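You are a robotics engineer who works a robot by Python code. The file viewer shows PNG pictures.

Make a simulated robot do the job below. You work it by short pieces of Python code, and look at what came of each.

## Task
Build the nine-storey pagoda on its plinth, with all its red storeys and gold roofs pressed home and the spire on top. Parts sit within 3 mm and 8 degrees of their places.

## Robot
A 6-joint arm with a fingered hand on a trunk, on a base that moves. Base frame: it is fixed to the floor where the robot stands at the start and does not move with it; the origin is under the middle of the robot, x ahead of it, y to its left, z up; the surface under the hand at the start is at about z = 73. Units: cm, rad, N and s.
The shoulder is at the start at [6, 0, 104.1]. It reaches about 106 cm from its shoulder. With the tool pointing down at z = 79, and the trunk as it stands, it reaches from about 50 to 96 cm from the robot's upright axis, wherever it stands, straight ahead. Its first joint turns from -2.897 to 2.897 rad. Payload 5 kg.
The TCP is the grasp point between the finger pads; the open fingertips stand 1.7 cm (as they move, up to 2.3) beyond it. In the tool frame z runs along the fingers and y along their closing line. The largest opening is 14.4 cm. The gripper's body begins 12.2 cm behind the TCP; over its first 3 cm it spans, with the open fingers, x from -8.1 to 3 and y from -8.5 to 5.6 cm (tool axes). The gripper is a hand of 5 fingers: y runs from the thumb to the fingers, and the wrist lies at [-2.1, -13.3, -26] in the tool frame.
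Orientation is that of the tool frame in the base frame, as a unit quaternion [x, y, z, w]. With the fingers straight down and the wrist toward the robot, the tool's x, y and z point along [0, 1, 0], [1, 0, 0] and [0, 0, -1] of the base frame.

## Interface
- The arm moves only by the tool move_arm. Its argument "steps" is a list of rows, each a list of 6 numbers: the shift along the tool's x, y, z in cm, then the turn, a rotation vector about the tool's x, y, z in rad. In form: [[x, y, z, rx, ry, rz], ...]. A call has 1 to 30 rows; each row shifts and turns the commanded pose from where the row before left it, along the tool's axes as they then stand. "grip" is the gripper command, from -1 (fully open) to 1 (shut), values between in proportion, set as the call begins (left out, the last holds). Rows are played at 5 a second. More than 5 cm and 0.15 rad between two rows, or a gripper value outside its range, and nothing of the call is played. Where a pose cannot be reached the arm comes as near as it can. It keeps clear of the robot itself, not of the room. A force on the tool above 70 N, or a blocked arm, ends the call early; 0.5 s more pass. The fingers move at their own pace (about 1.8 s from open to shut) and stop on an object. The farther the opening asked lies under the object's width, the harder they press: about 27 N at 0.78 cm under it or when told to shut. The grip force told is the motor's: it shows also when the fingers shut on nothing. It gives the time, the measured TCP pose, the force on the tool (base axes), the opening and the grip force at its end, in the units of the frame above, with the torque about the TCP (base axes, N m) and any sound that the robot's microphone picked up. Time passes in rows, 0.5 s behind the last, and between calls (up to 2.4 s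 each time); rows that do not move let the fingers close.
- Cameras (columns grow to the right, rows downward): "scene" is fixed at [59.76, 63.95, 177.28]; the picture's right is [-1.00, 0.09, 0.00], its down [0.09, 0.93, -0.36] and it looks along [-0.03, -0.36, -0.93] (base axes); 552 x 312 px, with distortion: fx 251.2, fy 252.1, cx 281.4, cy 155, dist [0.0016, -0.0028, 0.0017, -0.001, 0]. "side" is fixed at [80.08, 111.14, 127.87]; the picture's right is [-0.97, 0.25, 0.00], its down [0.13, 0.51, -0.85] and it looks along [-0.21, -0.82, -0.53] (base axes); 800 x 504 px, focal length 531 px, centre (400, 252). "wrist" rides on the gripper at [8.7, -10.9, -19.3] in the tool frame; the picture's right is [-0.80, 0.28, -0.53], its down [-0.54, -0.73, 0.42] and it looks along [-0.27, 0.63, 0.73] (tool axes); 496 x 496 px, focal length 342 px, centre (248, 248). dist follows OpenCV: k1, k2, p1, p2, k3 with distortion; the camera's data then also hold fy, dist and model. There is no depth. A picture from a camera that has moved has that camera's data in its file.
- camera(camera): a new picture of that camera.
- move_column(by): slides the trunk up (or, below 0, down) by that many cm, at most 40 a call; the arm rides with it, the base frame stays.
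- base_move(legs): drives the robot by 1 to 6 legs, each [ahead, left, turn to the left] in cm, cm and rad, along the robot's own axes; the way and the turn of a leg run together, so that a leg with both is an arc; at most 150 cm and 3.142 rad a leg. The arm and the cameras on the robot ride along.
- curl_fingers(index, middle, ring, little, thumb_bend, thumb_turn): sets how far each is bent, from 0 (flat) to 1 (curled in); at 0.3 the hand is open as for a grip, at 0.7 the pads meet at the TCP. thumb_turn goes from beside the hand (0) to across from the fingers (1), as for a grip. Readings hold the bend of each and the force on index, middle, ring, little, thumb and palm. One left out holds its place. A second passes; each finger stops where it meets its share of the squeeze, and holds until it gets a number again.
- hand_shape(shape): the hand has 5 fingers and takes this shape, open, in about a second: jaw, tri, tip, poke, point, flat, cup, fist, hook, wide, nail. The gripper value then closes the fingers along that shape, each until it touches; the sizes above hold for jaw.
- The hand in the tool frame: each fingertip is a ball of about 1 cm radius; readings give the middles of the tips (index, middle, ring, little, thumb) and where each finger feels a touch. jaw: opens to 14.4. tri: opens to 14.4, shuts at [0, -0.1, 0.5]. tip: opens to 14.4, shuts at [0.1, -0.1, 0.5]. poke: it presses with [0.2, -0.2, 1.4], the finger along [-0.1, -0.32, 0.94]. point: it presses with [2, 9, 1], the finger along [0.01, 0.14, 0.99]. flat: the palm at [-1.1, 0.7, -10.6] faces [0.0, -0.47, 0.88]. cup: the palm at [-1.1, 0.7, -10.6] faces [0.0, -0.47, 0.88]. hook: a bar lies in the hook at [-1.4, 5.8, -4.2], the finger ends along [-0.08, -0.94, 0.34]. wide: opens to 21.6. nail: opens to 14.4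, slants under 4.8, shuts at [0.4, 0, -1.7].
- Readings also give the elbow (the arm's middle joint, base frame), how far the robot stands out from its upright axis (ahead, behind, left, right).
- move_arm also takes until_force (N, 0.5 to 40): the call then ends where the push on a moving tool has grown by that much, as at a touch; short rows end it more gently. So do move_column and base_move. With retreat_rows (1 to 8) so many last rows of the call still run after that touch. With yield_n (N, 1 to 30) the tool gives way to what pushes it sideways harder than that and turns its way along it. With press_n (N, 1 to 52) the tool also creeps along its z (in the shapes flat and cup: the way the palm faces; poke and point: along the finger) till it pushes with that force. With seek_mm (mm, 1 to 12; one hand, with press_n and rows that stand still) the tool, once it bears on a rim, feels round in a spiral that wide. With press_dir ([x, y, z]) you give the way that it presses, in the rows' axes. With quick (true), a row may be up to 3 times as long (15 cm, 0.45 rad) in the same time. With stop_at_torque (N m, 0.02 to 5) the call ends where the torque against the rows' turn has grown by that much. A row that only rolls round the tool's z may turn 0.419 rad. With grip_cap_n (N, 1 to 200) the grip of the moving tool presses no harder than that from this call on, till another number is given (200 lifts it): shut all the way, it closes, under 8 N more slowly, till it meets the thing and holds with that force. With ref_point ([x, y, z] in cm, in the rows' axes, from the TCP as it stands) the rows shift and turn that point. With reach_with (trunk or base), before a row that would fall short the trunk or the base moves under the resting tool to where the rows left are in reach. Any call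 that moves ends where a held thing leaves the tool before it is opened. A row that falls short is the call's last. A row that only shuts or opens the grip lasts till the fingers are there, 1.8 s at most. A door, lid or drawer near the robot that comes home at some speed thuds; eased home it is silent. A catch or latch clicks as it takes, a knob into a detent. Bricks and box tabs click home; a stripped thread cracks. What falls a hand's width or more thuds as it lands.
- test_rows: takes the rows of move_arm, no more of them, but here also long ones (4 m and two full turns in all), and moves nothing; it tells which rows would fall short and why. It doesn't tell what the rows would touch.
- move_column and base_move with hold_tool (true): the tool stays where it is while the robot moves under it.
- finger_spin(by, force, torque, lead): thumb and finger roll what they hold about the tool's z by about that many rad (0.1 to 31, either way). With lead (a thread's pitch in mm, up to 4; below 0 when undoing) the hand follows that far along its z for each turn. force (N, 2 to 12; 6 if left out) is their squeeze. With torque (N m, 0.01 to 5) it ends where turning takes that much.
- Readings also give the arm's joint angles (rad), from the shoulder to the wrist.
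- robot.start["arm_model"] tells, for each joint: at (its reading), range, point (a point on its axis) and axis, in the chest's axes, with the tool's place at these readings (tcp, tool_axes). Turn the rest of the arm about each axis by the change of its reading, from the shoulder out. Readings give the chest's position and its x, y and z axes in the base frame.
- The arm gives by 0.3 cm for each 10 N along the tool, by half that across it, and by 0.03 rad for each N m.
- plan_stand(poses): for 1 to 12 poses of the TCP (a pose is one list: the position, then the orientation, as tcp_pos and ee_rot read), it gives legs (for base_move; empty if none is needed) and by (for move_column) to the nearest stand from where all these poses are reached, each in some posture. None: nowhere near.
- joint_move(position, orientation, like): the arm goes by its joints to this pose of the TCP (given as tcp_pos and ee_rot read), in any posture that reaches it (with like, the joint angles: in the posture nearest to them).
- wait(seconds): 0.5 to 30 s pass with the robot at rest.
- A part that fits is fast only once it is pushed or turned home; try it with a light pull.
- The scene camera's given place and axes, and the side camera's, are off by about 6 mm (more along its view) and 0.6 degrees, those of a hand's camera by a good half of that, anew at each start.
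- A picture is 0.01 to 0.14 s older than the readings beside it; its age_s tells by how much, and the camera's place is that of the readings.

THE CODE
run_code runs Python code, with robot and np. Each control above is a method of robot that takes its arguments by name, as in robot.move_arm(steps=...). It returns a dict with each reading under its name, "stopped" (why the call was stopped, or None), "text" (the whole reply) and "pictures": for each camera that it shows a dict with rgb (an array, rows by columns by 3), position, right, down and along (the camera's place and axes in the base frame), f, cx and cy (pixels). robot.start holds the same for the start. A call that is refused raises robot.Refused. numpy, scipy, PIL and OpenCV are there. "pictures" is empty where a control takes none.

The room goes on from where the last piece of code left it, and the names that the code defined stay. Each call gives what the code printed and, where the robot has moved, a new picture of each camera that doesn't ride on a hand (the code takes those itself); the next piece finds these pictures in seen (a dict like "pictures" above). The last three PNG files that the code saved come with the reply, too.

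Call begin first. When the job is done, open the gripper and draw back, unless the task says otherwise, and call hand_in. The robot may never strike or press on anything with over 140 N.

Request:
begin()

```text
The code runs in /workdir/runs/start0.
clock: 0.0
tcp_pos: [53.72, 4.39, 97.78]
ee_rot: [0.707, 0.707, -0.001, 0.0]
force: [-0.2, 0.0, 0.9]
torque: [0.02, 0.0, 0.0]
width: 14.38
finger_force: 0.1
shape: jaw
bend: [0.3, 0.3, 0.3, 0.3, 0.3, 0.97]
finger forces: [0.0, 0.0, 0.0, 0.0, 0.0, 0.1]
fingertips: [[0.89, 8.03, 0.46], [-1.64, 8.2, 0.62], [-3.85, 8.34, -0.05], [-6.08, 8.0, -2.68], [-0.05, -8.25, 0.33]]
joint angles: [-0.065, -0.215, 0.0, 2.272, -0.22, 0.511, 0.003]
elbow: [2.27, -0.06, 139.56]
trunk travel left (down, up): [-45.0, 14.0]
robot x, y, heading: [0.12, -0.11, -0.006]
stands out: [64.4, 31.9, 31.9, 31.9]
chest position: [0.03, -0.06, 104.16]
chest axes: [[1.0, 0.0, -0.0004], [0.0, 1.0, -0.0005], [0.0004, 0.0005, 1.0]]
at 0 s; pictures: scene, side
```

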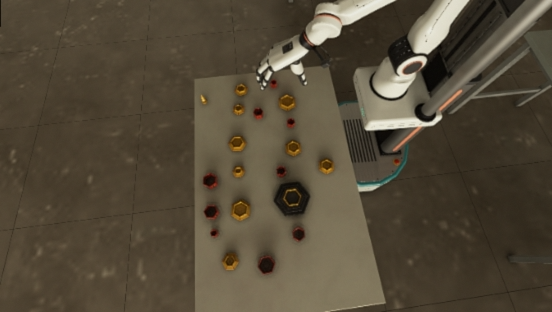

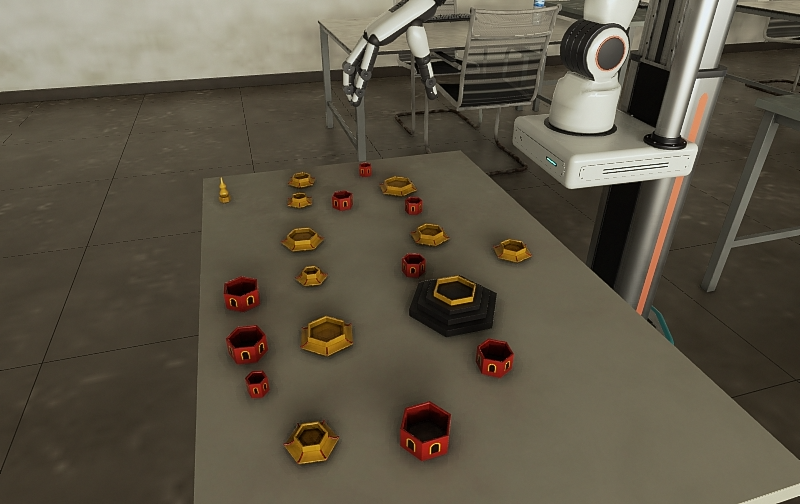

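```python
from PIL import Image
import cv2, time
print(robot.start.keys())
for k,v in robot.start['pictures'].items():
    print(k,{a:b for a,b in v.items() if a!='rgb'})
print(robot.start['arm_model'])
s=robot.start['pictures']['side']['rgb']
Image.fromarray(s[150:490,180:560]).resize((1520,1360),Image.LANCZOS).save('a.png')
s=robot.start['pictures']['scene']['rgb']
Image.fromarray(s[60:300,180:380]).resize((1200,1440),Image.LANCZOS).save('b.png')
r=robot.camera(camera='wrist')
print(r['text'])
print({a:b for a,b in r['pictures']['wrist'].items() if a!='rgb'})
Image.fromarray(r['pictures']['wrist']['rgb']).resize((992,992),Image.LANCZOS).save('c.png')
```

```text
dict_keys(['stopped', 'text', 'clock', 'tcp_pos', 'ee_rot', 'force', 'torque', 'width', 'finger_force', 'shape', 'bend', 'finger forces', 'fingertips', 'joint angles', 'elbow', 'trunk travel left (down, up)', 'robot x, y, heading', 'stands out', 'chest position', 'chest axes', 'pictures', 'arm_model'])
scene {'position': array([ 59.76,  63.95, 177.28]), 'right': array([-0.9957,  0.0926,  0.    ]), 'down': array([ 0.0864,  0.9285, -0.3612]), 'along': array([-0.0335, -0.3597, -0.9325]), 'f': 251.2, 'cx': 281.4, 'cy': 155.0, 'fy': 252.1, 'dist': array([ 0.0016, -0.0028,  0.0017, -0.001 ,  0.    ]), 'model': 'radial', 'age_s': 0.125}
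wrist {'position': array([ 42.84,  13.19, 116.9 ]), 'right': array([ 0.2845, -0.7967,  0.5332]), 'down': array([-0.7256, -0.5424, -0.4234]), 'along': array([ 0.6266, -0.2664, -0.7324]), 'f': 341.9, 'cx': 248.0, 'cy': 248.0, 'age_s': 0.121}
side {'position': array([ 80.08, 111.14, 127.87]), 'right': array([-0.969 ,  0.2472,  0.    ]), 'down': array([ 0.1302,  0.5104, -0.85  ]), 'along': array([-0.2101, -0.8236, -0.5267]), 'f': 531.1, 'cx': 400.0, 'cy': 252.0, 'age_s': 0.12}
{'at': [-0.06458, -0.21537, 0.0, 2.27294, -0.22009, 0.51051, 0.00349], 'range': [[-2.86234, 2.86234], [-1.46608, 2.05949], [0.0, 0.0], [0.03491, 2.56563], [-2.86234, 2.86234], [-2.86234, 2.86234], [-3.00197, 3.00197]], 'point': [[5.96, -0.04, -17.14], [5.95, -0.05, 0.03], [3.68, -0.2, 10.39], [2.21, -0.31, 35.42], [15.62, 0.56, 32.74], [40.23, 2.16, 19.71], [44.44, 2.16, 14.12]], 'axis': [[0.0004, 0.0005, -1.0], [-0.0645, 0.9979, 0.0004], [0.0, 0.0, 0.0], [-0.0645, 0.9979, 0.0004], [0.8823, 0.0572, -0.4673], [0.2987, 0.8663, -0.4004], [0.6022, 0.0007, -0.7984]], 'slides': [False, False, False, False, False, False, False], 'tcp': [53.57, 4.31, -6.31], 'tool_axes': [[-0.0001, 1.0, 0.0008], [1.0, 0.0001, 0.0004], [0.0004, 0.0008, -1.0]]}
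taken
{'position': array([ 42.84,  13.19, 116.9 ]), 'right': array([ 0.2845, -0.7967,  0.5332]), 'down': array([-0.7256, -0.5424, -0.4234]), 'along': array([ 0.6266, -0.2664, -0.7324]), 'f': 341.9, 'cx': 248.0, 'cy': 248.0, 'age_s': 0.121}
at 0 s; pictures: a.png, b.png, c.png
```

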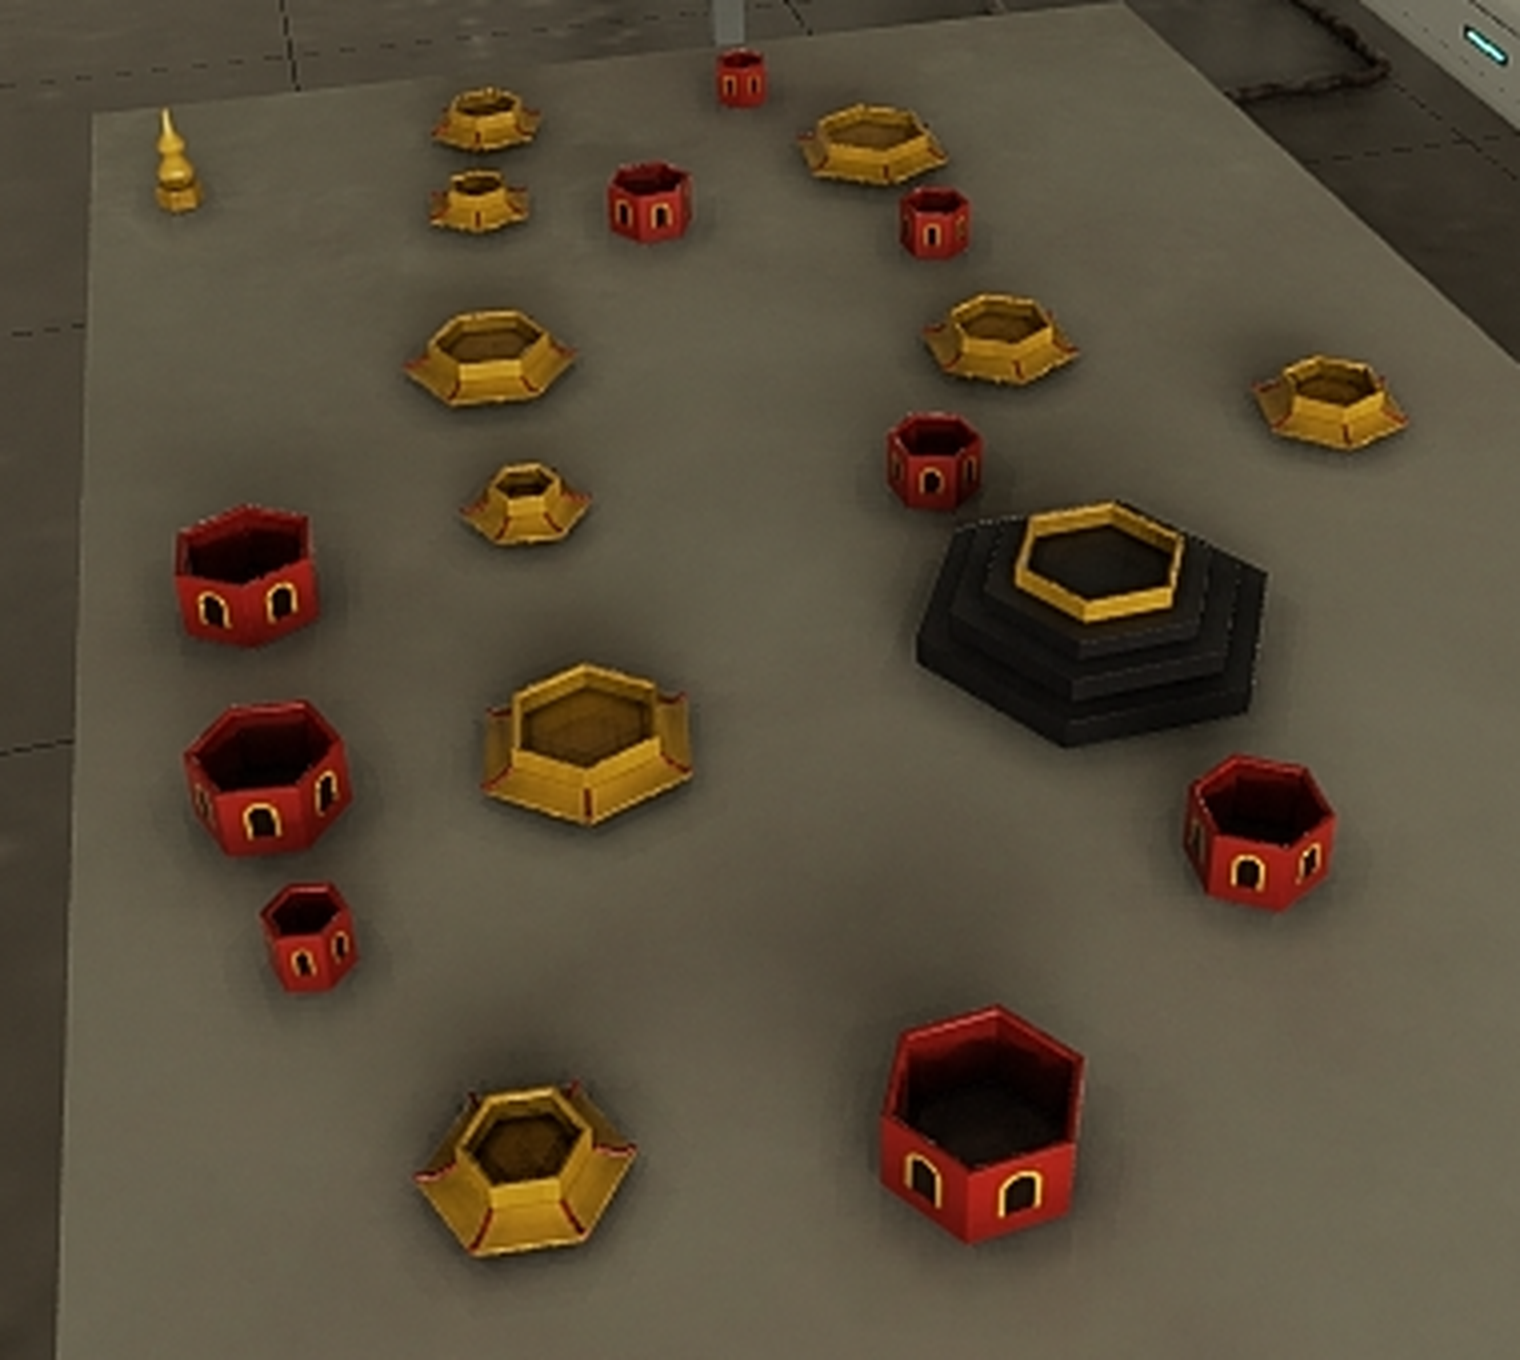

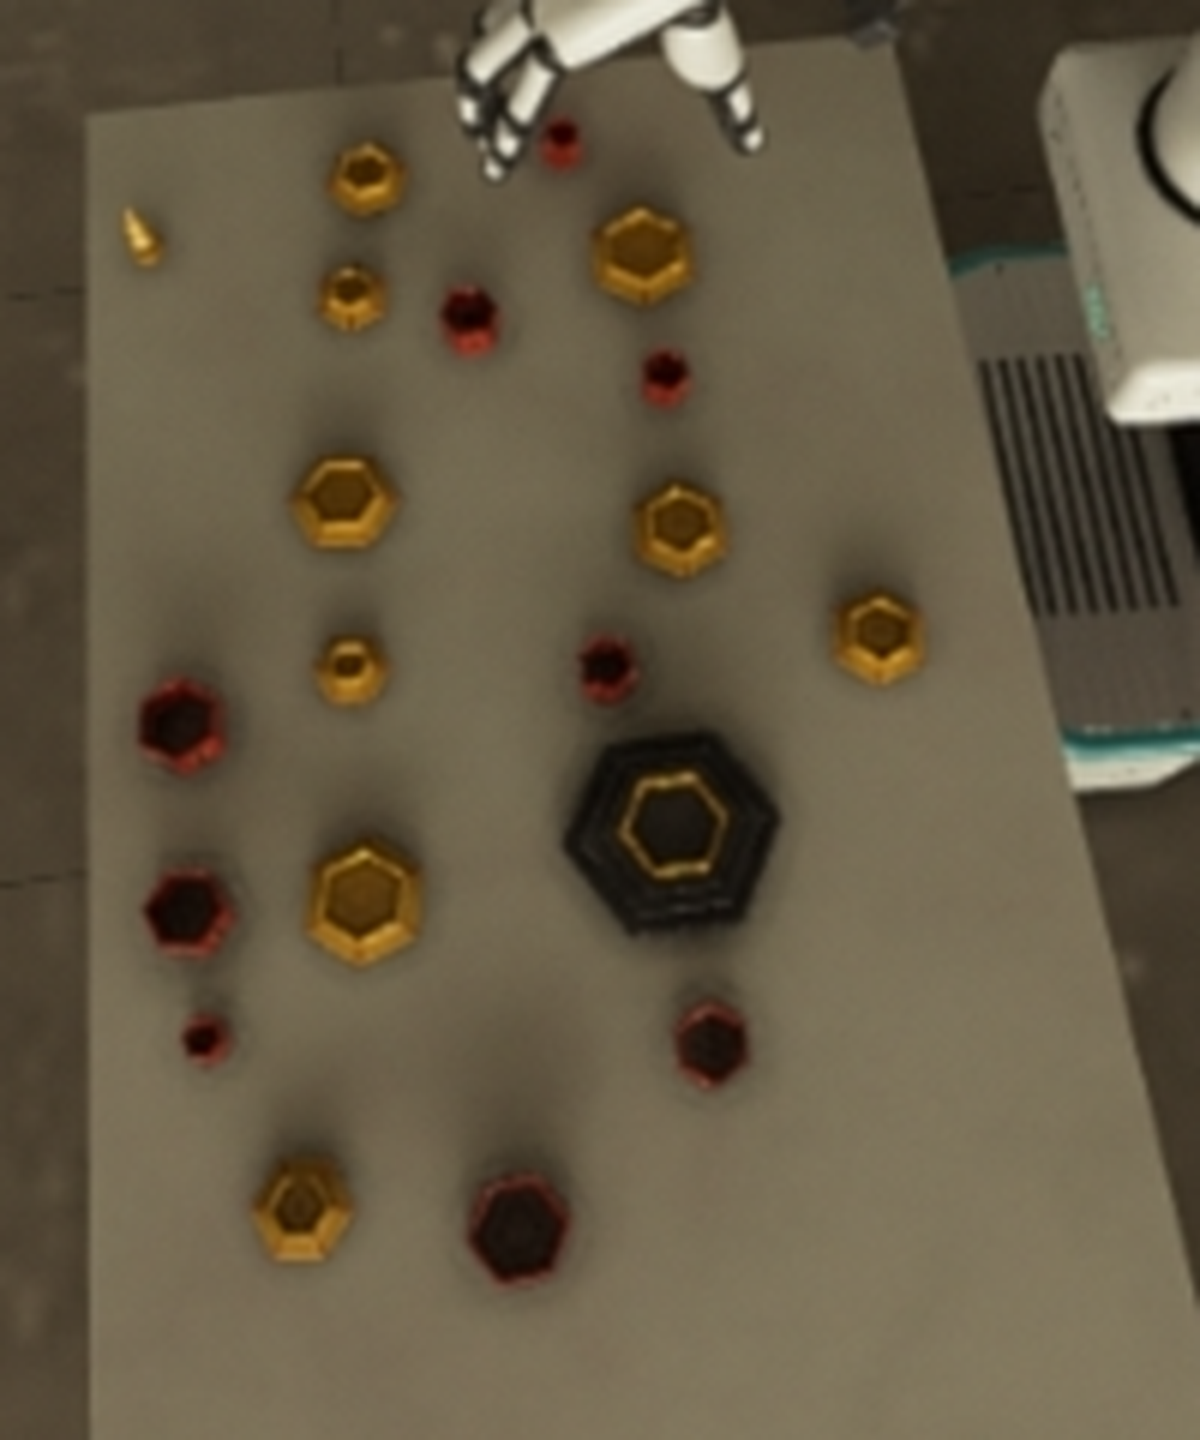

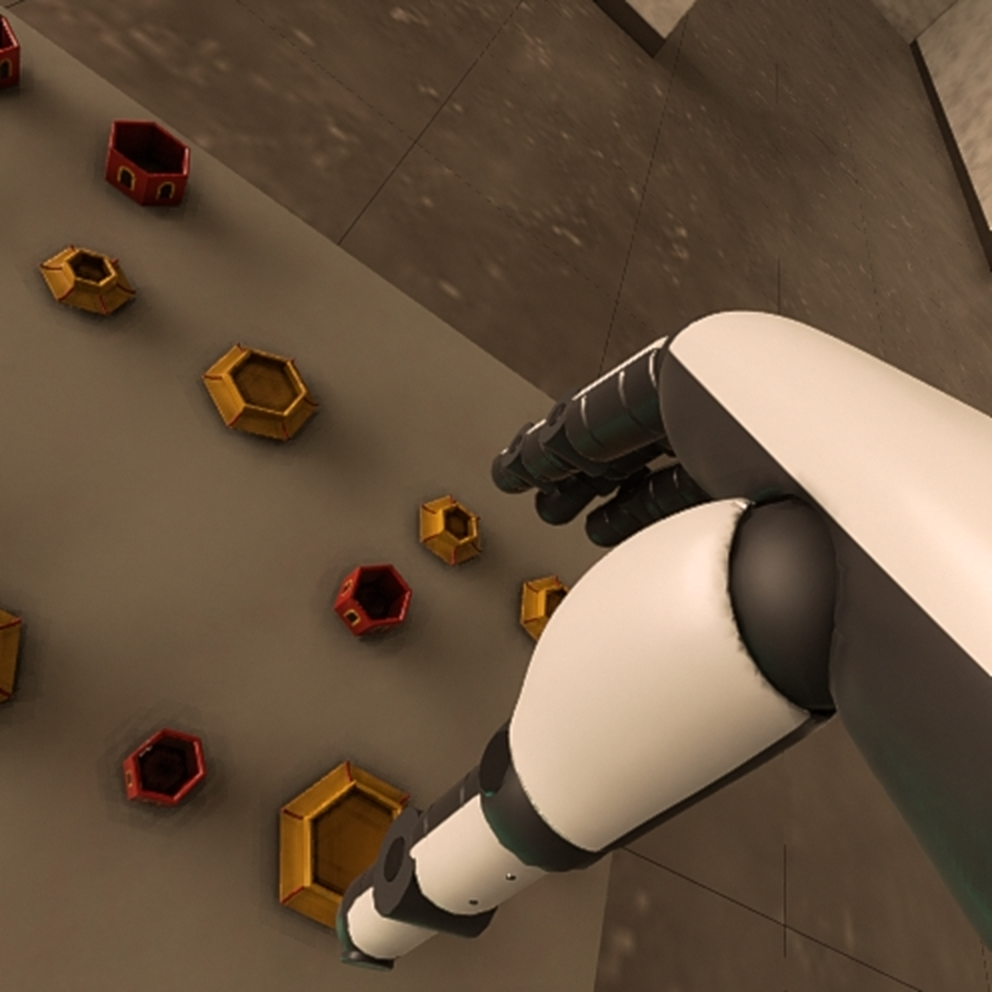

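```python
from scipy.spatial.transform import Rotation as Rot
from scipy.optimize import least_squares
import pickle
def ray(c,u,v):
    x=(u-c['cx'])/c['f']; y=(v-c['cy'])/c.get('fy',c['f'])
    d=np.array(c['along'])+x*np.array(c['right'])+y*np.array(c['down'])
    return d/np.linalg.norm(d)
def onz(c,u,v,z):
    d=ray(c,u,v); p=np.array(c['position']); return p+d*(z-p[2])/d[2]
def proj(c,P):
    P=np.asarray(P,float)-np.array(c['position'])
    z=P@np.array(c['along'])
    return np.stack([c['cx']+c['f']*(P@np.array(c['right']))/z, c['cy']+c.get('fy',c['f'])*(P@np.array(c['down']))/z],-1)
def tri(obs):
    A=np.zeros((3,3));b=np.zeros(3)
    for c,u,v in obs:
        d=ray(c,u,v);M=np.eye(3)-np.outer(d,d);A+=M;b+=M@np.array(c['position'])
    return np.linalg.solve(A,b)
S0=robot.start['pictures']['side']; C0=robot.start['pictures']['scene']
pts={'plinth':((1100,560),(672,825)),
'sA':((985,1085),(520,1228)),'sB':((265,748),(185,912)),'sC':((245,545),(178,722)),'sD':((1262,800),(712,1043)),
'sE':((935,432),(606,665)),'sF':((650,178),(469,311)),'sG':((936,200),(666,372)),'sH':((305,908),(202,1038)),'sI':((741,60),(561,134)),
'rA':((587,712),(362,897)),'rB':((872,125),(643,248)),'rC':((490,335),(343,492)),'rD':((1003,317),(682,522)),'rE':((1335,377),(881,630)),
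'rF':((523,1135),(299,1205)),'rG':((487,103),(365,169)),'rH':((524,480),(349,664)),'rI':((478,182),(349,287)),'spire':((166,110),(127,208))}
rough={}
for k,(a,b) in pts.items():
    p=tri([(S0,180+a[0]/4-.5,150+a[1]/4-.5),(C0,180+b[0]/6-.5,60+b[1]/6-.5)])
    rough[k]=p
    print(k,p.round(1))
for uv in [(88,115),(893,38),(90,1430),(1198,1300)]:
    print(onz(C0,180+uv[0]/6,60+uv[1]/6,73).round(1))
print(onz(C0,385,303,73))
```

```text
plinth [53.6 43.4 75.8]
sA [65.7 67.5 74.4]
sB [87.2 45.9 74.7]
sC [87.7 32.8 75.1]
sD [52.3 57.7 74.7]
sE [57.2 31.5 75.3]
sF [65.4  1.9 75.5]
sG [50.6  8.7 75.6]
sH [86.1 54.1 74.1]
sI [ 57.  -14.   75.4]
rA [75.2 45.9 74. ]
rB [51.3 -2.7 75.2]
rC [75.8 15.9 74.4]
rD [50.6 20.8 74.7]
rE [37.  30.7 74.9]
rF [79.9 64.8 73.1]
rG [ 73.2 -12.6  74.8]
rH [75.7 29.3 74.3]
rI [74.8 -1.6 74.7]
spire [91.5 -8.2 78.1]
[ 95.7 -21.   73. ]
[ 27.1 -22.6  73. ]
[92.6 76.4 73. ]
[23.8 75.7 73. ]
[23.91507452 84.32070265 73.        ]
at 0 s; pictures: none, as the robot has not moved
```

```python
last={'r':robot.start}
def upd(r):
    if 'tcp_pos' in r and r['tcp_pos'] is not None: last['r']=r
    return r
def pose(r=None):
    r=r or last['r']
    return np.array(r['tcp_pos'],float),Rot.from_quat(r['ee_rot'])
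RD=Rot.from_matrix(np.array([[0,1,0],[1,0,0],[0,0,-1.]]).T)
def down(yaw_deg=0): return Rot.from_euler('z',yaw_deg,degrees=True)*RD
def rows_to(p0,R0,p1,R1,step=4.0,ang=0.12,nmin=1):
    p0=np.array(p0,float);p1=np.array(p1,float)
    rv=(R0.inv()*R1).as_rotvec()
    n=int(max(nmin,np.ceil(np.linalg.norm(p1-p0)/step),np.ceil(np.linalg.norm(rv)/ang)))
    rows=[];R=R0
    for i in range(n):
        d=R.inv().apply((p1-p0)/n)
        rows.append([float(x) for x in list(d)+list(rv/n)])
        R=R*Rot.from_rotvec(rv/n)
    return rows
def brief(r):
    p,R=pose(r); m=R.as_matrix()
    yaw=np.degrees(np.arctan2(m[1,1],m[0,1]))
    return f"p={p.round(2)} yaw={yaw:.1f} z={m[:,2].round(3)} F={r['force']} T={r['torque']} w={r['width']} ff={r['finger_force']} stop={r['stopped']}"
def goto(p1,R1=None,step=4.0,ang=0.12,nmin=1,show=False,**kw):
    p0,R0=pose()
    if R1 is None: R1=R0
    rows=rows_to(p0,R0,p1,R1,step,ang,nmin)
    for i in range(0,len(rows),30):
        r=upd(robot.move_arm(steps=rows[i:i+30],**kw))
        if r['stopped']: print('STOPPED',r['stopped']);break
    if show: print(brief(r))
    return r
def test(p1,R1):
    p0,R0=pose()
    return robot.test_rows(steps=rows_to(p0,R0,p1,R1,15,0.4)[:30])['text']
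def P(p,R): return [float(x) for x in list(p)+list(R.as_quat())]
for name,poses in [('all',[P([rough[k][0],rough[k][1],76],down(np.degrees(np.arctan2(rough[k][1]-28,rough[k][0])))) for k in ['plinth','sA','sB','sH','sI','rF','rG','spire','sG']]+[P([53.6,43.4,125],down(15))])]:
    r=robot.plan_stand(poses=poses); print(r)
print(test([57,-14,76],down(0)))
print(test([53.6,43.4,125],down(40)))
```

```text
{'stopped': None, 'text': 'legs: [[7.5, 22.5, 0.0], [0.0, 0.0, 0.262]]\nby: 10.0', 'legs': [[7.5, 22.5, 0.0], [0.0, 0.0, 0.262]], 'by': 10.0, 'pictures': {}}
every row is in reach
fingertips at the last pose, as now bent (base frame): [[65.0, -13.1, 75.4], [65.1, -15.6, 75.3], [65.2, -17.9, 75.9], [64.9, -20.1, 78.5], [48.6, -14.0, 75.6]]
every row is in reach
fingertips at the last pose, as now bent (base frame): [[59.1, 49.2, 124.6], [60.8, 47.4, 124.5], [62.3, 45.7, 125.1], [63.5, 43.8, 127.7], [47.1, 38.0, 124.7]]
at 0 s; pictures: scene, side
```

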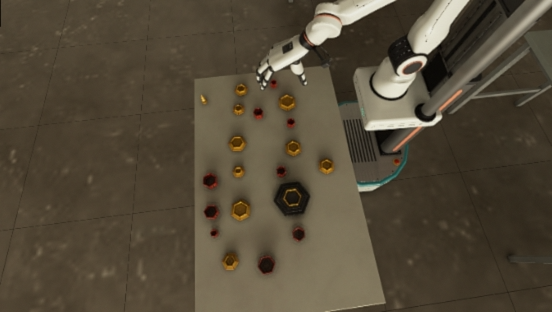

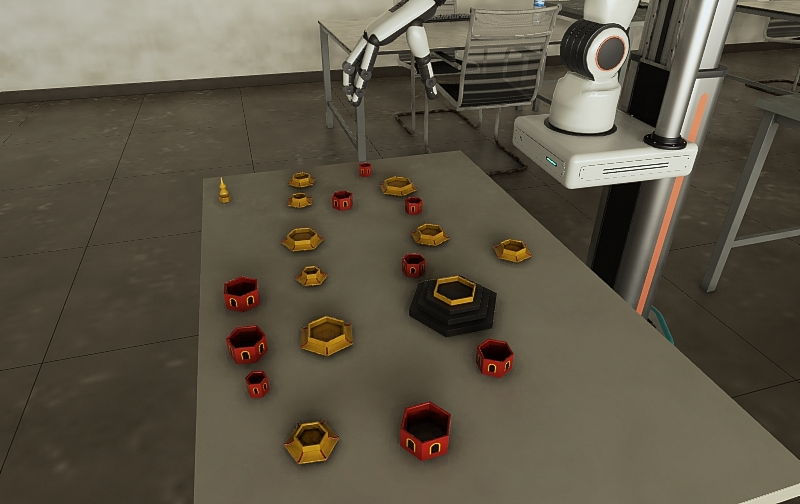

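```python
r=upd(robot.base_move(legs=[[0,20,0]])); print(r['text'])
shots=[]
def shot(tag='',cam='wrist'):
    r=robot.camera(camera=cam); c=dict(r['pictures'][cam]); c['tcp']=np.array(last['r']['tcp_pos']); c['q']=np.array(last['r']['ee_rot']); c['tag']=tag; c['cam']=cam
    shots.append(c); return c
def save(c,name,box=None,s=2):
    im=c['rgb'] if isinstance(c,dict) else c
    if box: im=im[box[1]:box[3],box[0]:box[2]]
    Image.fromarray(im).resize((int(im.shape[1]*s),int(im.shape[0]*s)),Image.LANCZOS).save(name)
print(test([55,36,88],down(0)))
r=goto([55,36,88],down(0),show=True)
c=shot('pl'); save(c,'a.png',s=3)
print({a:b for a,b in c.items() if a!='rgb'})
```

```text
clock: 1.6
tcp_pos: [53.66, 23.99, 97.69]
ee_rot: [0.708, 0.706, -0.002, 0.0]
force: [0.7, 0.1, -0.6]
torque: [0.05, 0.02, 0.02]
width: 14.38
finger_force: 0.2
shape: jaw
bend: [0.3, 0.3, 0.3, 0.3, 0.3, 0.97]
finger forces: [0.0, 0.0, 0.0, 0.1, 0.0, 0.0]
fingertips: [[0.89, 8.03, 0.46], [-1.64, 8.2, 0.62], [-3.85, 8.34, -0.05], [-6.08, 8.0, -2.68], [-0.05, -8.25, 0.33]]
joint angles: [-0.065, -0.215, 0.0, 2.272, -0.223, 0.511, 0.005]
elbow: [2.29, 19.62, 139.44]
trunk travel left (down, up): [-45.0, 14.0]
robot x, y, heading: [0.17, 19.58, -0.003]
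stands out: [64.4, 31.9, 31.9, 31.9]
chest position: [0.1, 19.69, 104.12]
chest axes: [[1.0, -0.0017, -0.0004], [0.0017, 1.0, 0.0], [0.0004, 0.0, 1.0]]
every row is in reach
fingertips at the last pose, as now bent (base frame): [[63.1, 36.9, 87.6], [63.2, 34.4, 87.5], [63.3, 32.1, 88.1], [63.0, 29.9, 90.7], [46.7, 36.0, 87.8]]
p=[54.99 36.14 88.07] yaw=-0.2 z=[-0.003 -0.003 -1.   ] F=[-0.4, 0.0, -0.1] T=[-0.01, 0.03, -0.01] w=14.38 ff=0.0 stop=None
{'position': array([ 44.17,  45.  , 107.38]), 'right': array([ 0.2843, -0.7949,  0.536 ]), 'down': array([-0.7263, -0.5435, -0.4208]), 'along': array([ 0.6259, -0.2696, -0.7319]), 'f': 341.9, 'cx': 248.0, 'cy': 248.0, 'age_s': 0.127, 'tcp': array([54.99, 36.14, 88.07]), 'q': array([ 0.708,  0.706, -0.002,  0.   ]), 'tag': 'pl', 'cam': 'wrist'}
at 3 s; pictures: scene, side, a.png
```

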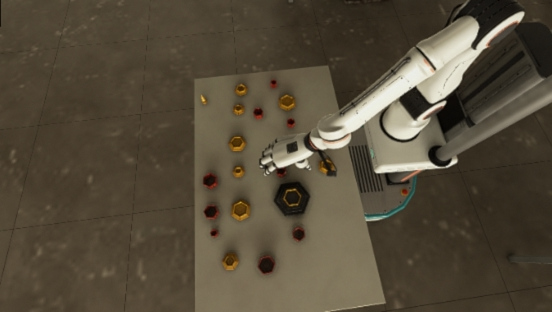

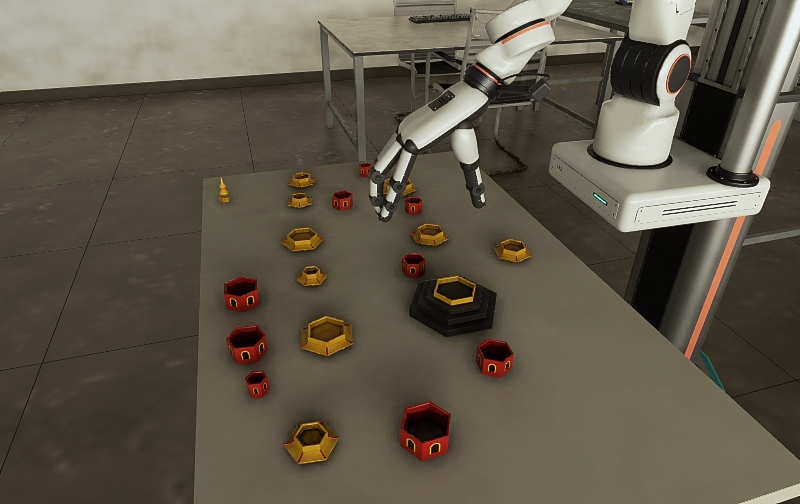

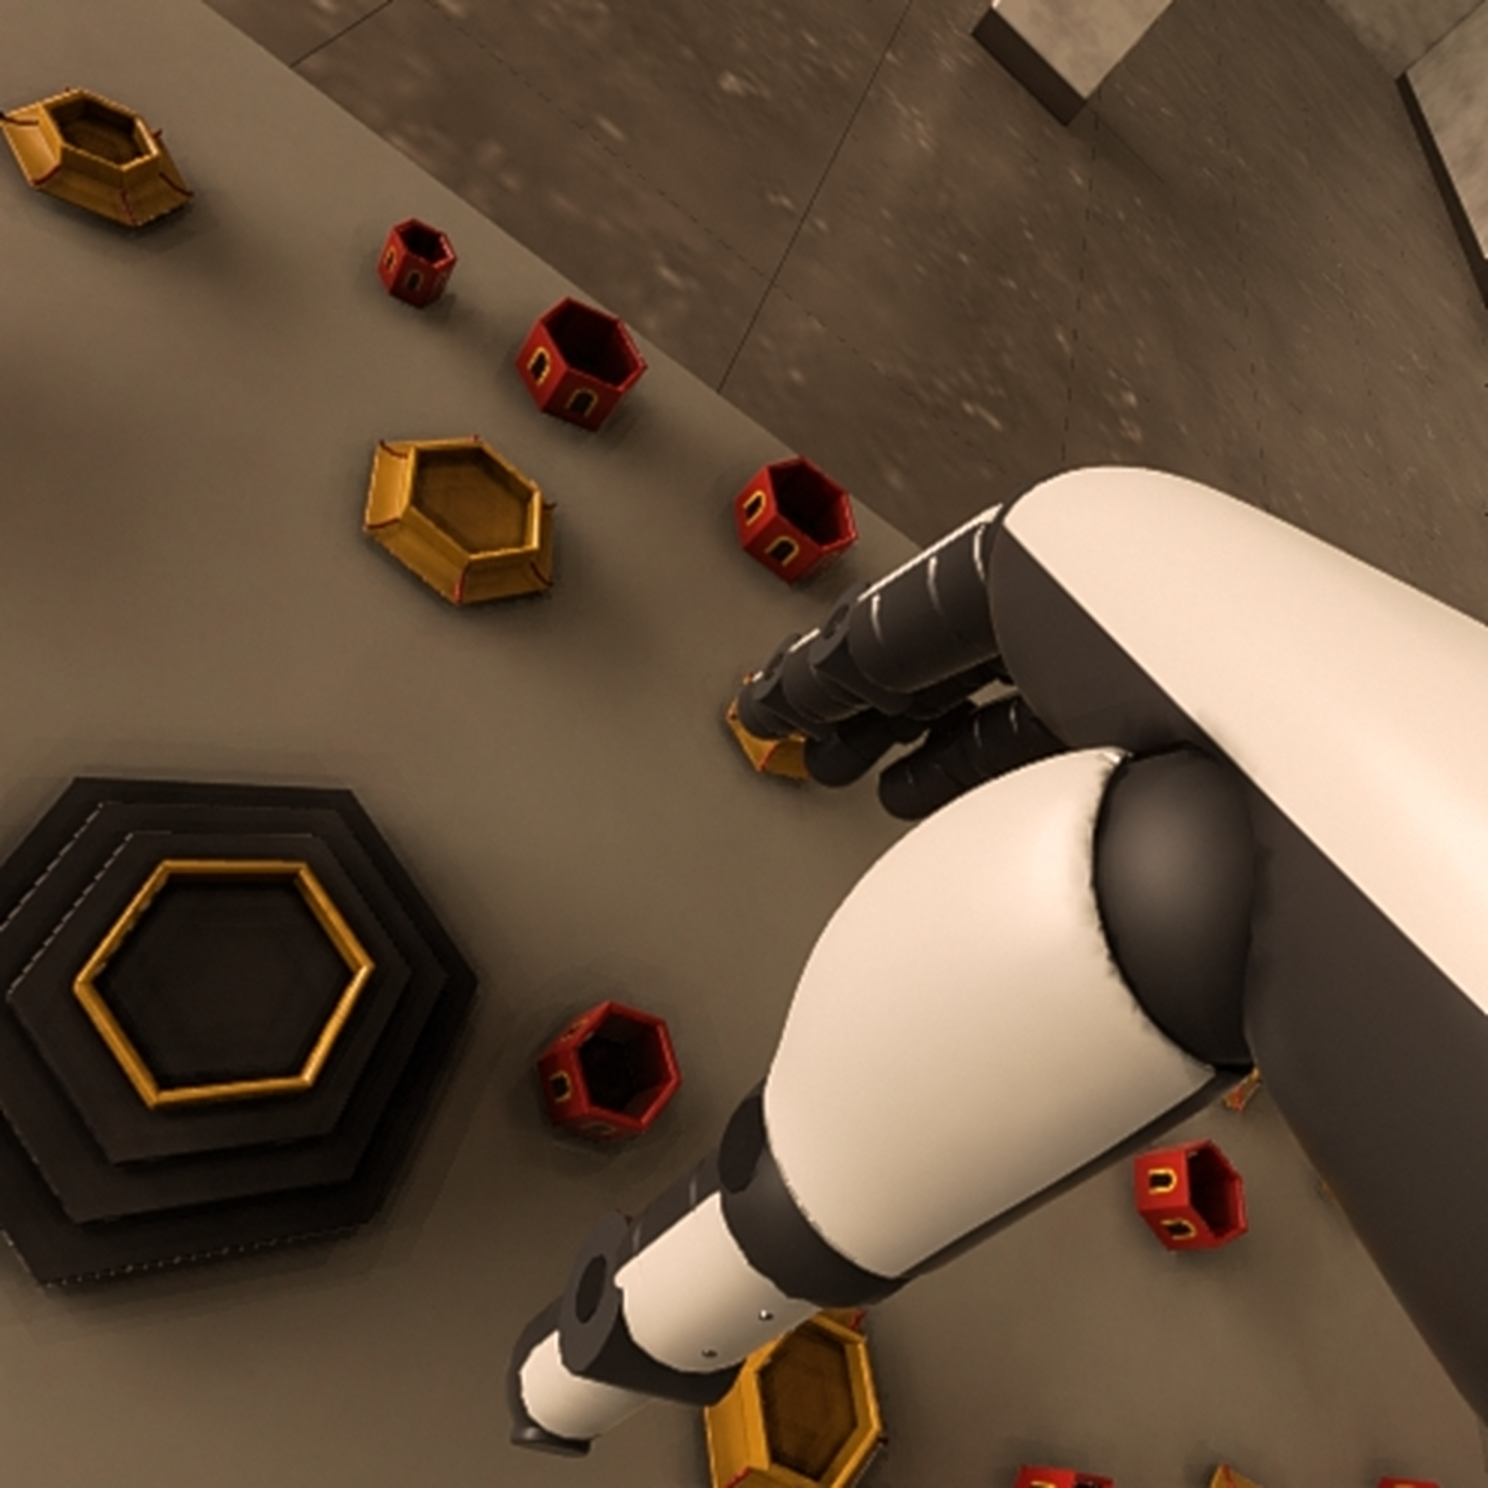

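```python
plan=[(60,40,86,-10),(58,52,86,0),(62,60,86,10),(74,60,86,20),(80,48,86,10),(82,38,86,0),(80,24,86,0),(74,20,86,-20),(74,8,86,-10),(82,-6,88,-20),(74,-14,86,-20),(64,-8,86,-10),(58,-20,86,-25),(54,-8,86,-20),(54,4,86,-10),(54,14,86,0),(56,24,86,10)]
for x,y,z,yw in plan:
    t=test([x,y,z],down(yw))
    if 'every row' not in t: print((x,y,z,yw),t[:200]); continue
    r=goto([x,y,z],down(yw),show=True)
    shot('sv')
def montage(ims,name,cols=3,s=1):
    h,w=ims[0].shape[:2]; rows=(len(ims)+cols-1)//cols
    M=np.zeros((h*rows,w*cols,3),np.uint8)
    for i,im in enumerate(ims): M[(i//cols)*h:(i//cols)*h+im.shape[0],(i%cols)*w:(i%cols)*w+im.shape[1]]=im
    save(M,name,s=s)
montage([c['rgb'] for c in shots[1:10]],'a.png'); montage([c['rgb'] for c in shots[10:]],'b.png')
print(len(shots))
```

```text
p=[60.04 39.77 86.2 ] yaw=-9.8 z=[ 0.006  0.008 -1.   ] F=[0.5, -0.1, -1.7] T=[0.01, 0.0, 0.0] w=14.38 ff=0.1 stop=None
p=[57.99 52.1  85.9 ] yaw=0.2 z=[-0.001 -0.001 -1.   ] F=[0.2, -0.3, -0.2] T=[0.0, -0.01, 0.0] w=14.38 ff=0.1 stop=None
p=[61.93 60.08 85.88] yaw=9.7 z=[-0.003 -0.01  -1.   ] F=[0.2, -0.1, 0.0] T=[0.07, -0.01, -0.01] w=14.38 ff=0.0 stop=None
p=[74.1  59.91 85.97] yaw=20.2 z=[-0.005  0.003 -1.   ] F=[-0.5, 0.1, 0.4] T=[0.04, -0.04, -0.03] w=14.38 ff=0.0 stop=None
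p=[79.94 47.88 85.93] yaw=10.0 z=[ 0.002  0.006 -1.   ] F=[0.6, 0.4, 0.1] T=[-0.03, 0.05, 0.01] w=14.38 ff=0.0 stop=None
p=[82.   37.99 86.  ] yaw=-0.0 z=[ 0.003  0.003 -1.   ] F=[-0.1, 0.2, 0.0] T=[0.04, -0.01, 0.0] w=14.38 ff=0.1 stop=None
p=[79.82 24.18 86.27] yaw=-0.1 z=[ 0.004 -0.001 -1.   ] F=[0.3, -0.1, 0.4] T=[0.04, -0.02, -0.03] w=14.39 ff=0.1 stop=None
p=[74.21 19.96 86.26] yaw=-20.0 z=[ 0.001 -0.004 -1.   ] F=[-0.9, 0.3, 0.5] T=[-0.01, -0.03, 0.02] w=14.39 ff=0.0 stop=None
p=[74.12  7.89 85.95] yaw=-9.8 z=[-0.003  0.003 -1.   ] F=[-0.2, -0.1, -0.4] T=[-0.04, 0.02, -0.03] w=14.39 ff=0.0 stop=None
p=[81.87 -5.92 87.88] yaw=-20.0 z=[-0.002 -0.004 -1.   ] F=[0.1, -0.4, 0.2] T=[0.02, -0.03, 0.03] w=14.39 ff=0.1 stop=None
p=[ 74.08 -14.01  85.93] yaw=-20.0 z=[ 0.008  0.006 -1.   ] F=[-0.4, -0.3, -0.1] T=[0.01, 0.03, -0.03] w=14.39 ff=0.0 stop=None
p=[64.16 -7.96 86.17] yaw=-10.0 z=[ 0.002 -0.009 -1.   ] F=[0.0, 0.3, 0.0] T=[0.02, 0.06, 0.0] w=14.39 ff=0.2 stop=None
p=[ 57.86 -20.15  85.94] yaw=-24.9 z=[-0.004  0.007 -1.   ] F=[0.2, -0.4, -0.3] T=[0.05, 0.0, 0.0] w=14.39 ff=0.0 stop=None
p=[54.11 -7.82 85.66] yaw=-20.2 z=[-0.005 -0.003 -1.   ] F=[0.6, 0.0, 0.4] T=[0.02, 0.02, 0.0] w=14.39 ff=0.0 stop=None
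p=[53.76  3.91 86.14] yaw=-9.8 z=[ 0.004 -0.005 -1.   ] F=[-0.1, 0.2, -0.3] T=[0.05, 0.02, 0.02] w=14.39 ff=0.1 stop=None
p=[54.12 14.23 86.  ] yaw=-0.2 z=[-0.003  0.    -1.   ] F=[-0.7, -0.8, 0.0] T=[0.0, 0.01, 0.0] w=14.39 ff=0.0 stop=None
p=[55.95 24.01 86.29] yaw=9.8 z=[-0.     0.006 -1.   ] F=[-0.2, 0.8, 0.5] T=[-0.03, 0.0, 0.04] w=14.39 ff=0.1 stop=None
18
at 26 s; pictures: scene, side, a.png, b.png
```

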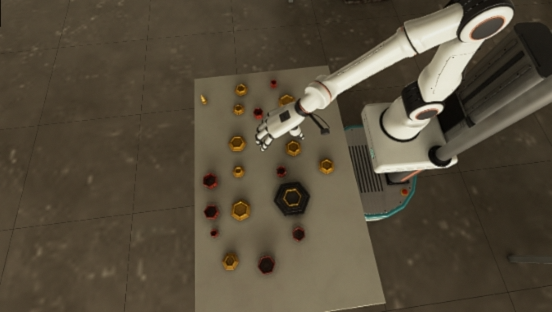

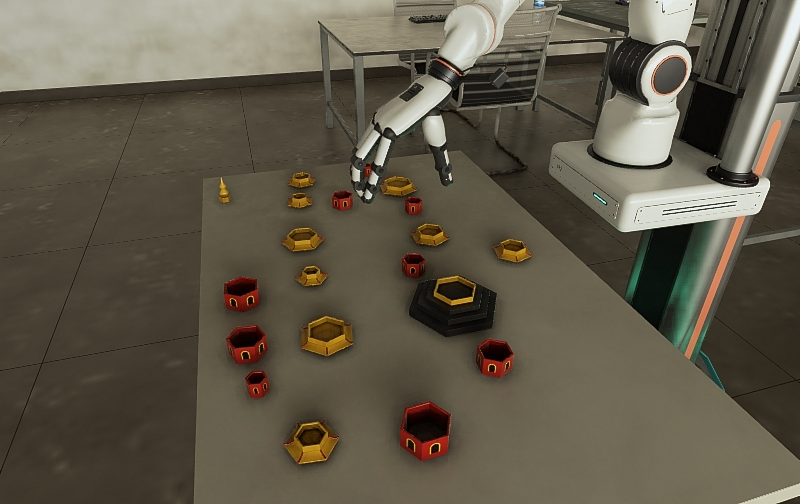

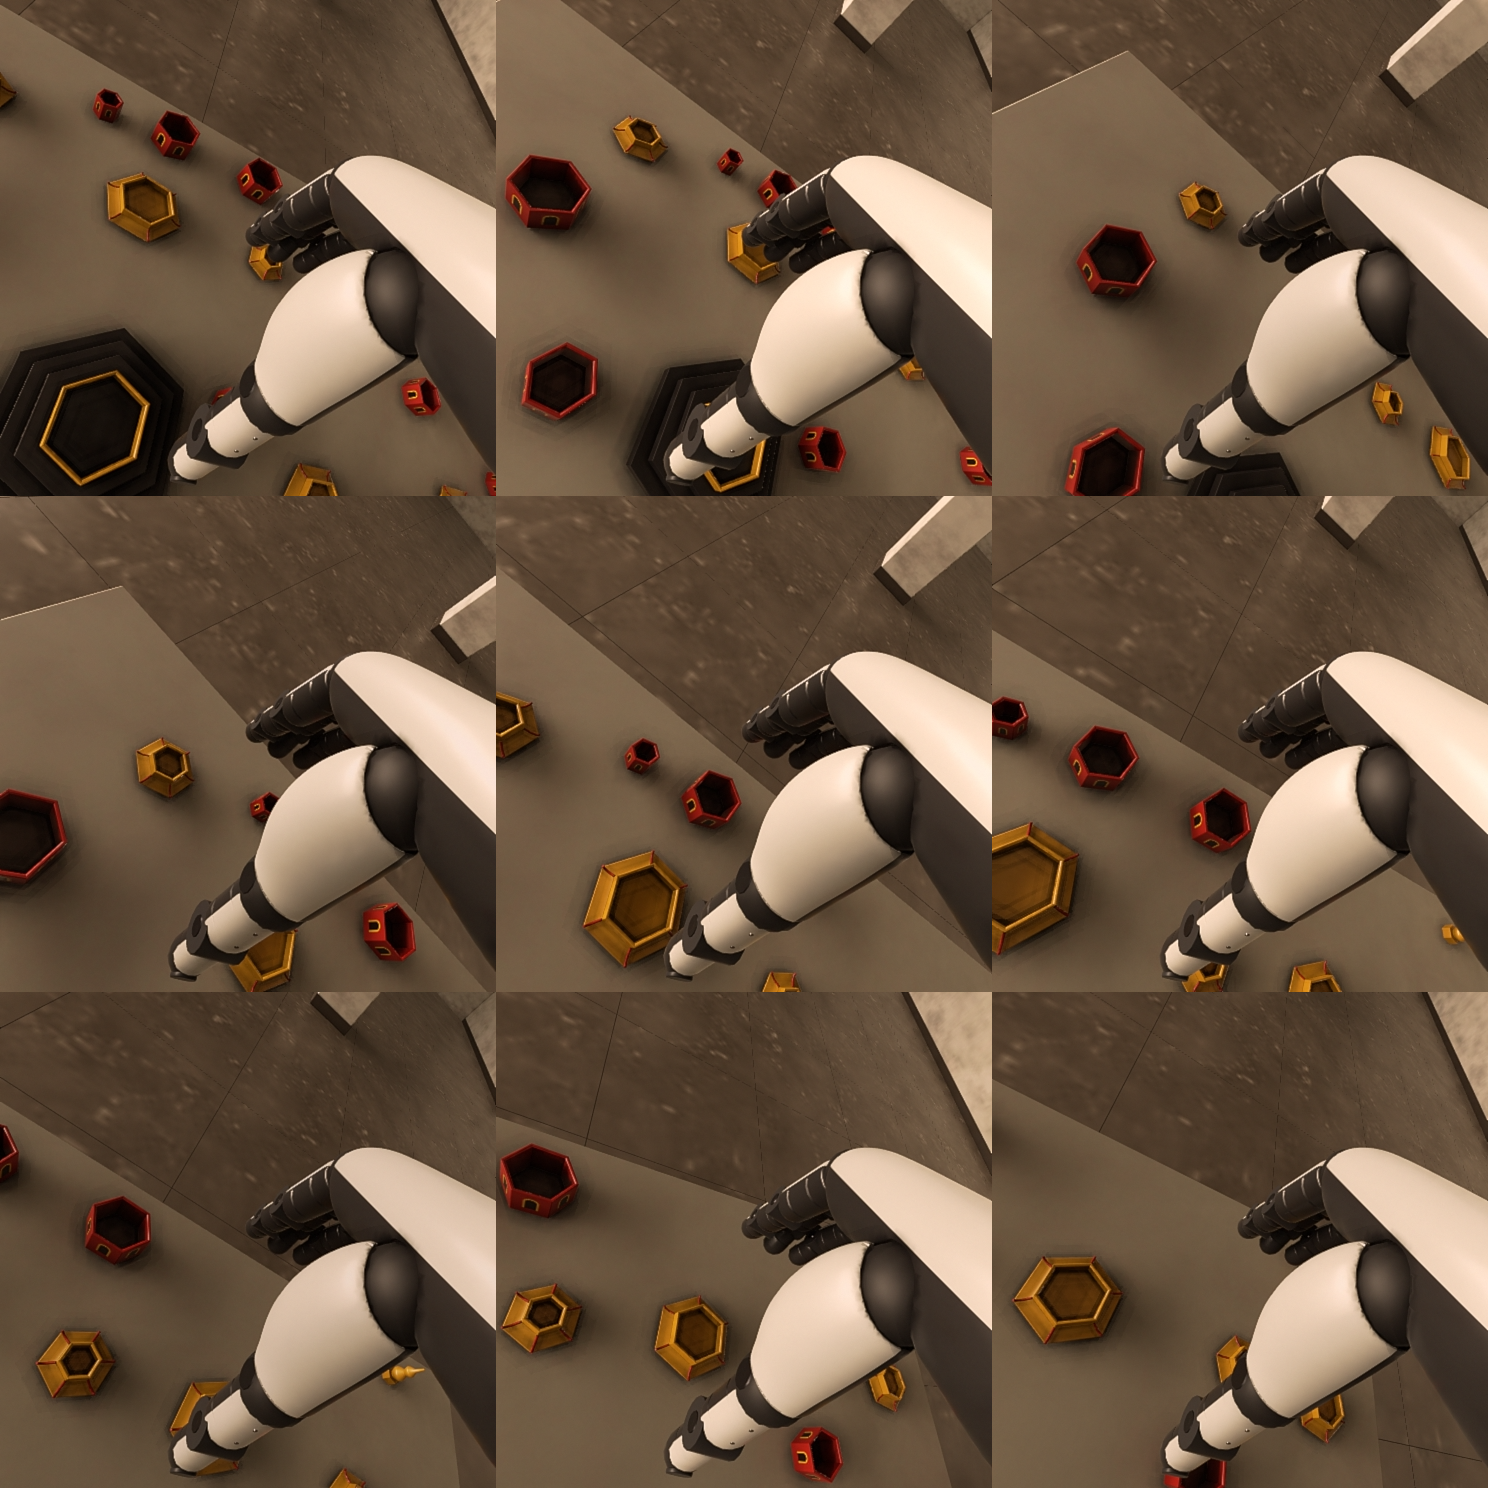

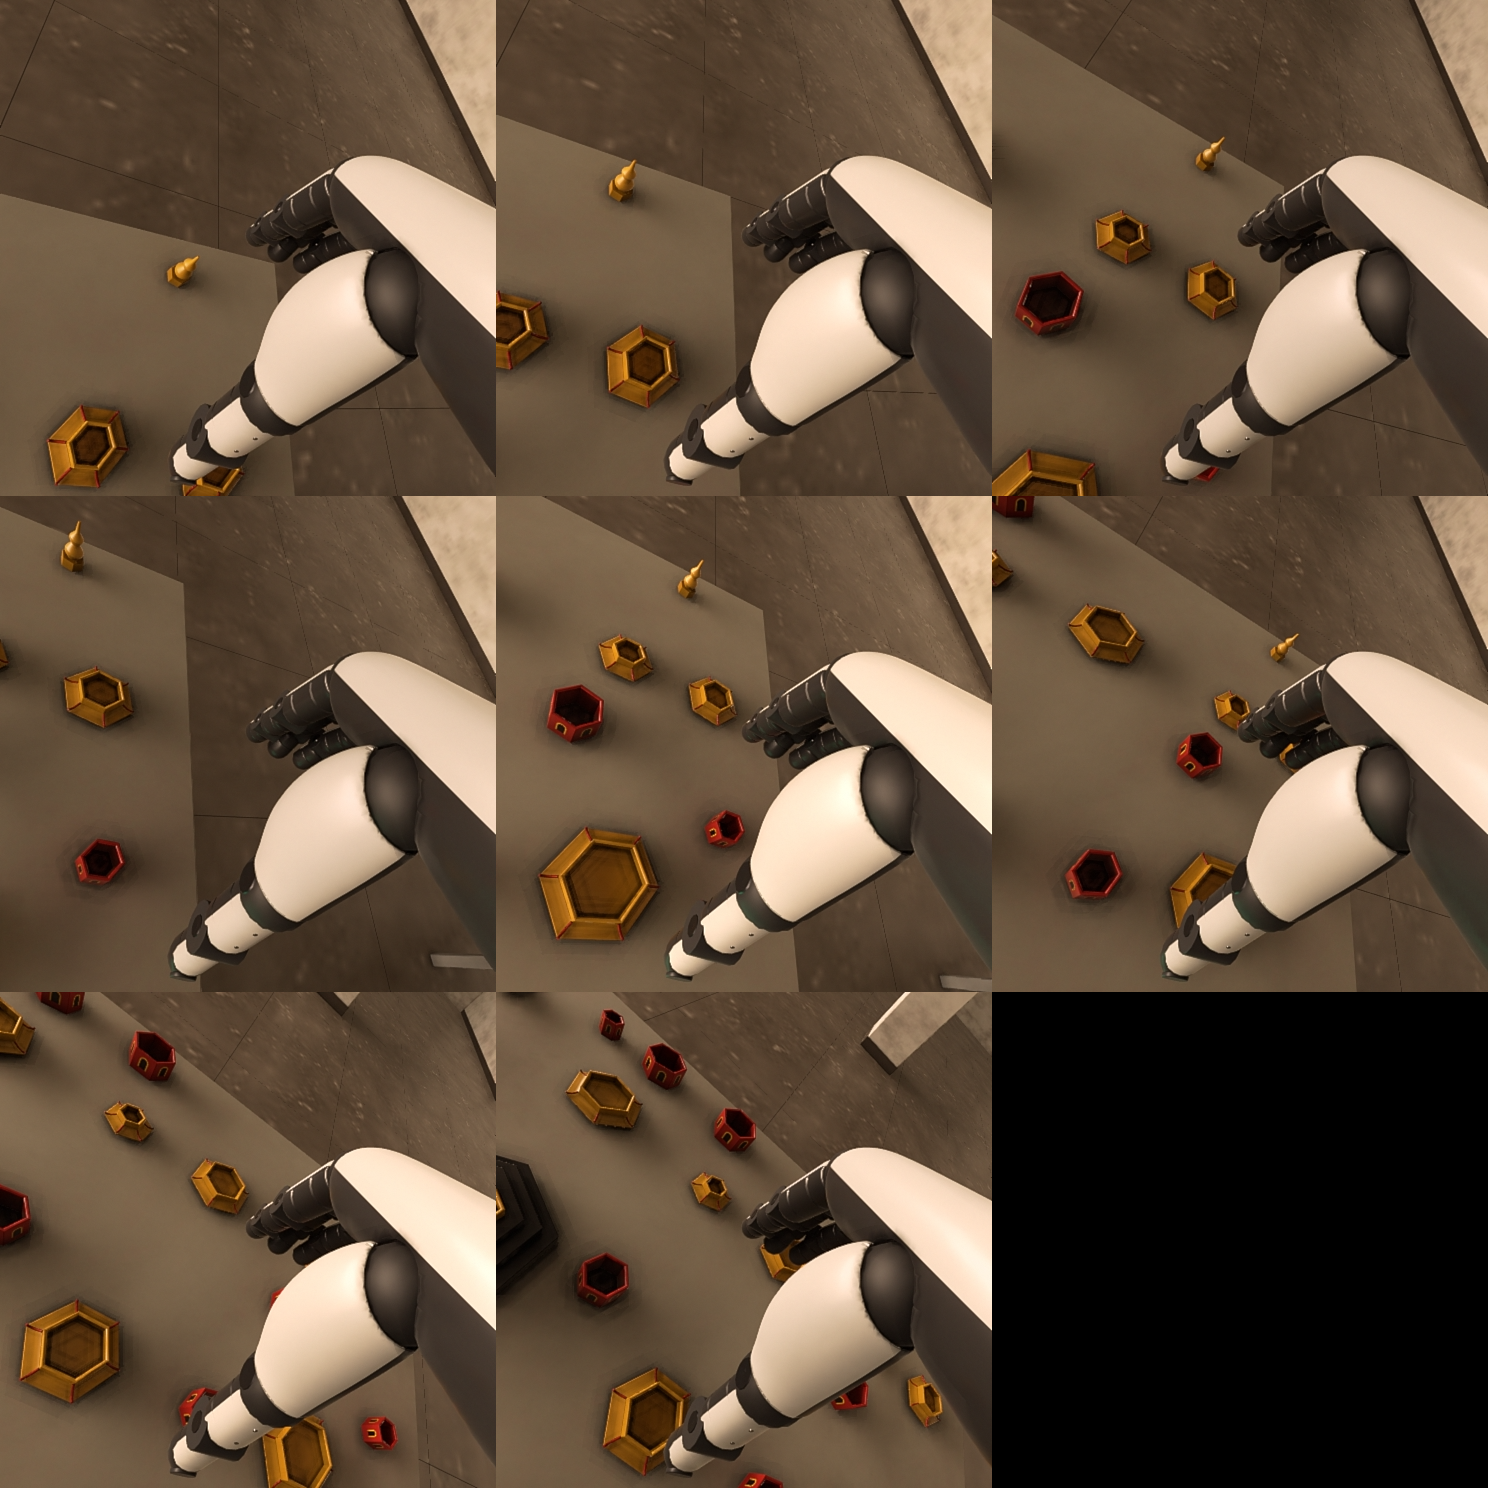

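```python
def crop(c,u,v,h=60,s=6,gam=0.7):
    im=c['rgb']; im=np.pad(im,((h,h),(h,h),(0,0)))[int(v):int(v)+2*h,int(u):int(u)+2*h]
    im=(255*(im/255.)**gam).astype(np.uint8)
    return cv2.resize(im,None,fx=s,fy=s,interpolation=cv2.INTER_CUBIC)
montage([crop(shots[14],103,388,64),crop(shots[1],143,205,64),crop(shots[2],52,190,64),crop(shots[1],95,428,64)],'a.png',2)
montage([crop(shots[13],73,50,32,12),crop(shots[0],32,50,32,12),crop(shots[10],183,271,32,12),crop(shots[13],98,200,48,8)],'b.png',2)
```

```text
at 26 s; pictures: a.png, b.png
```

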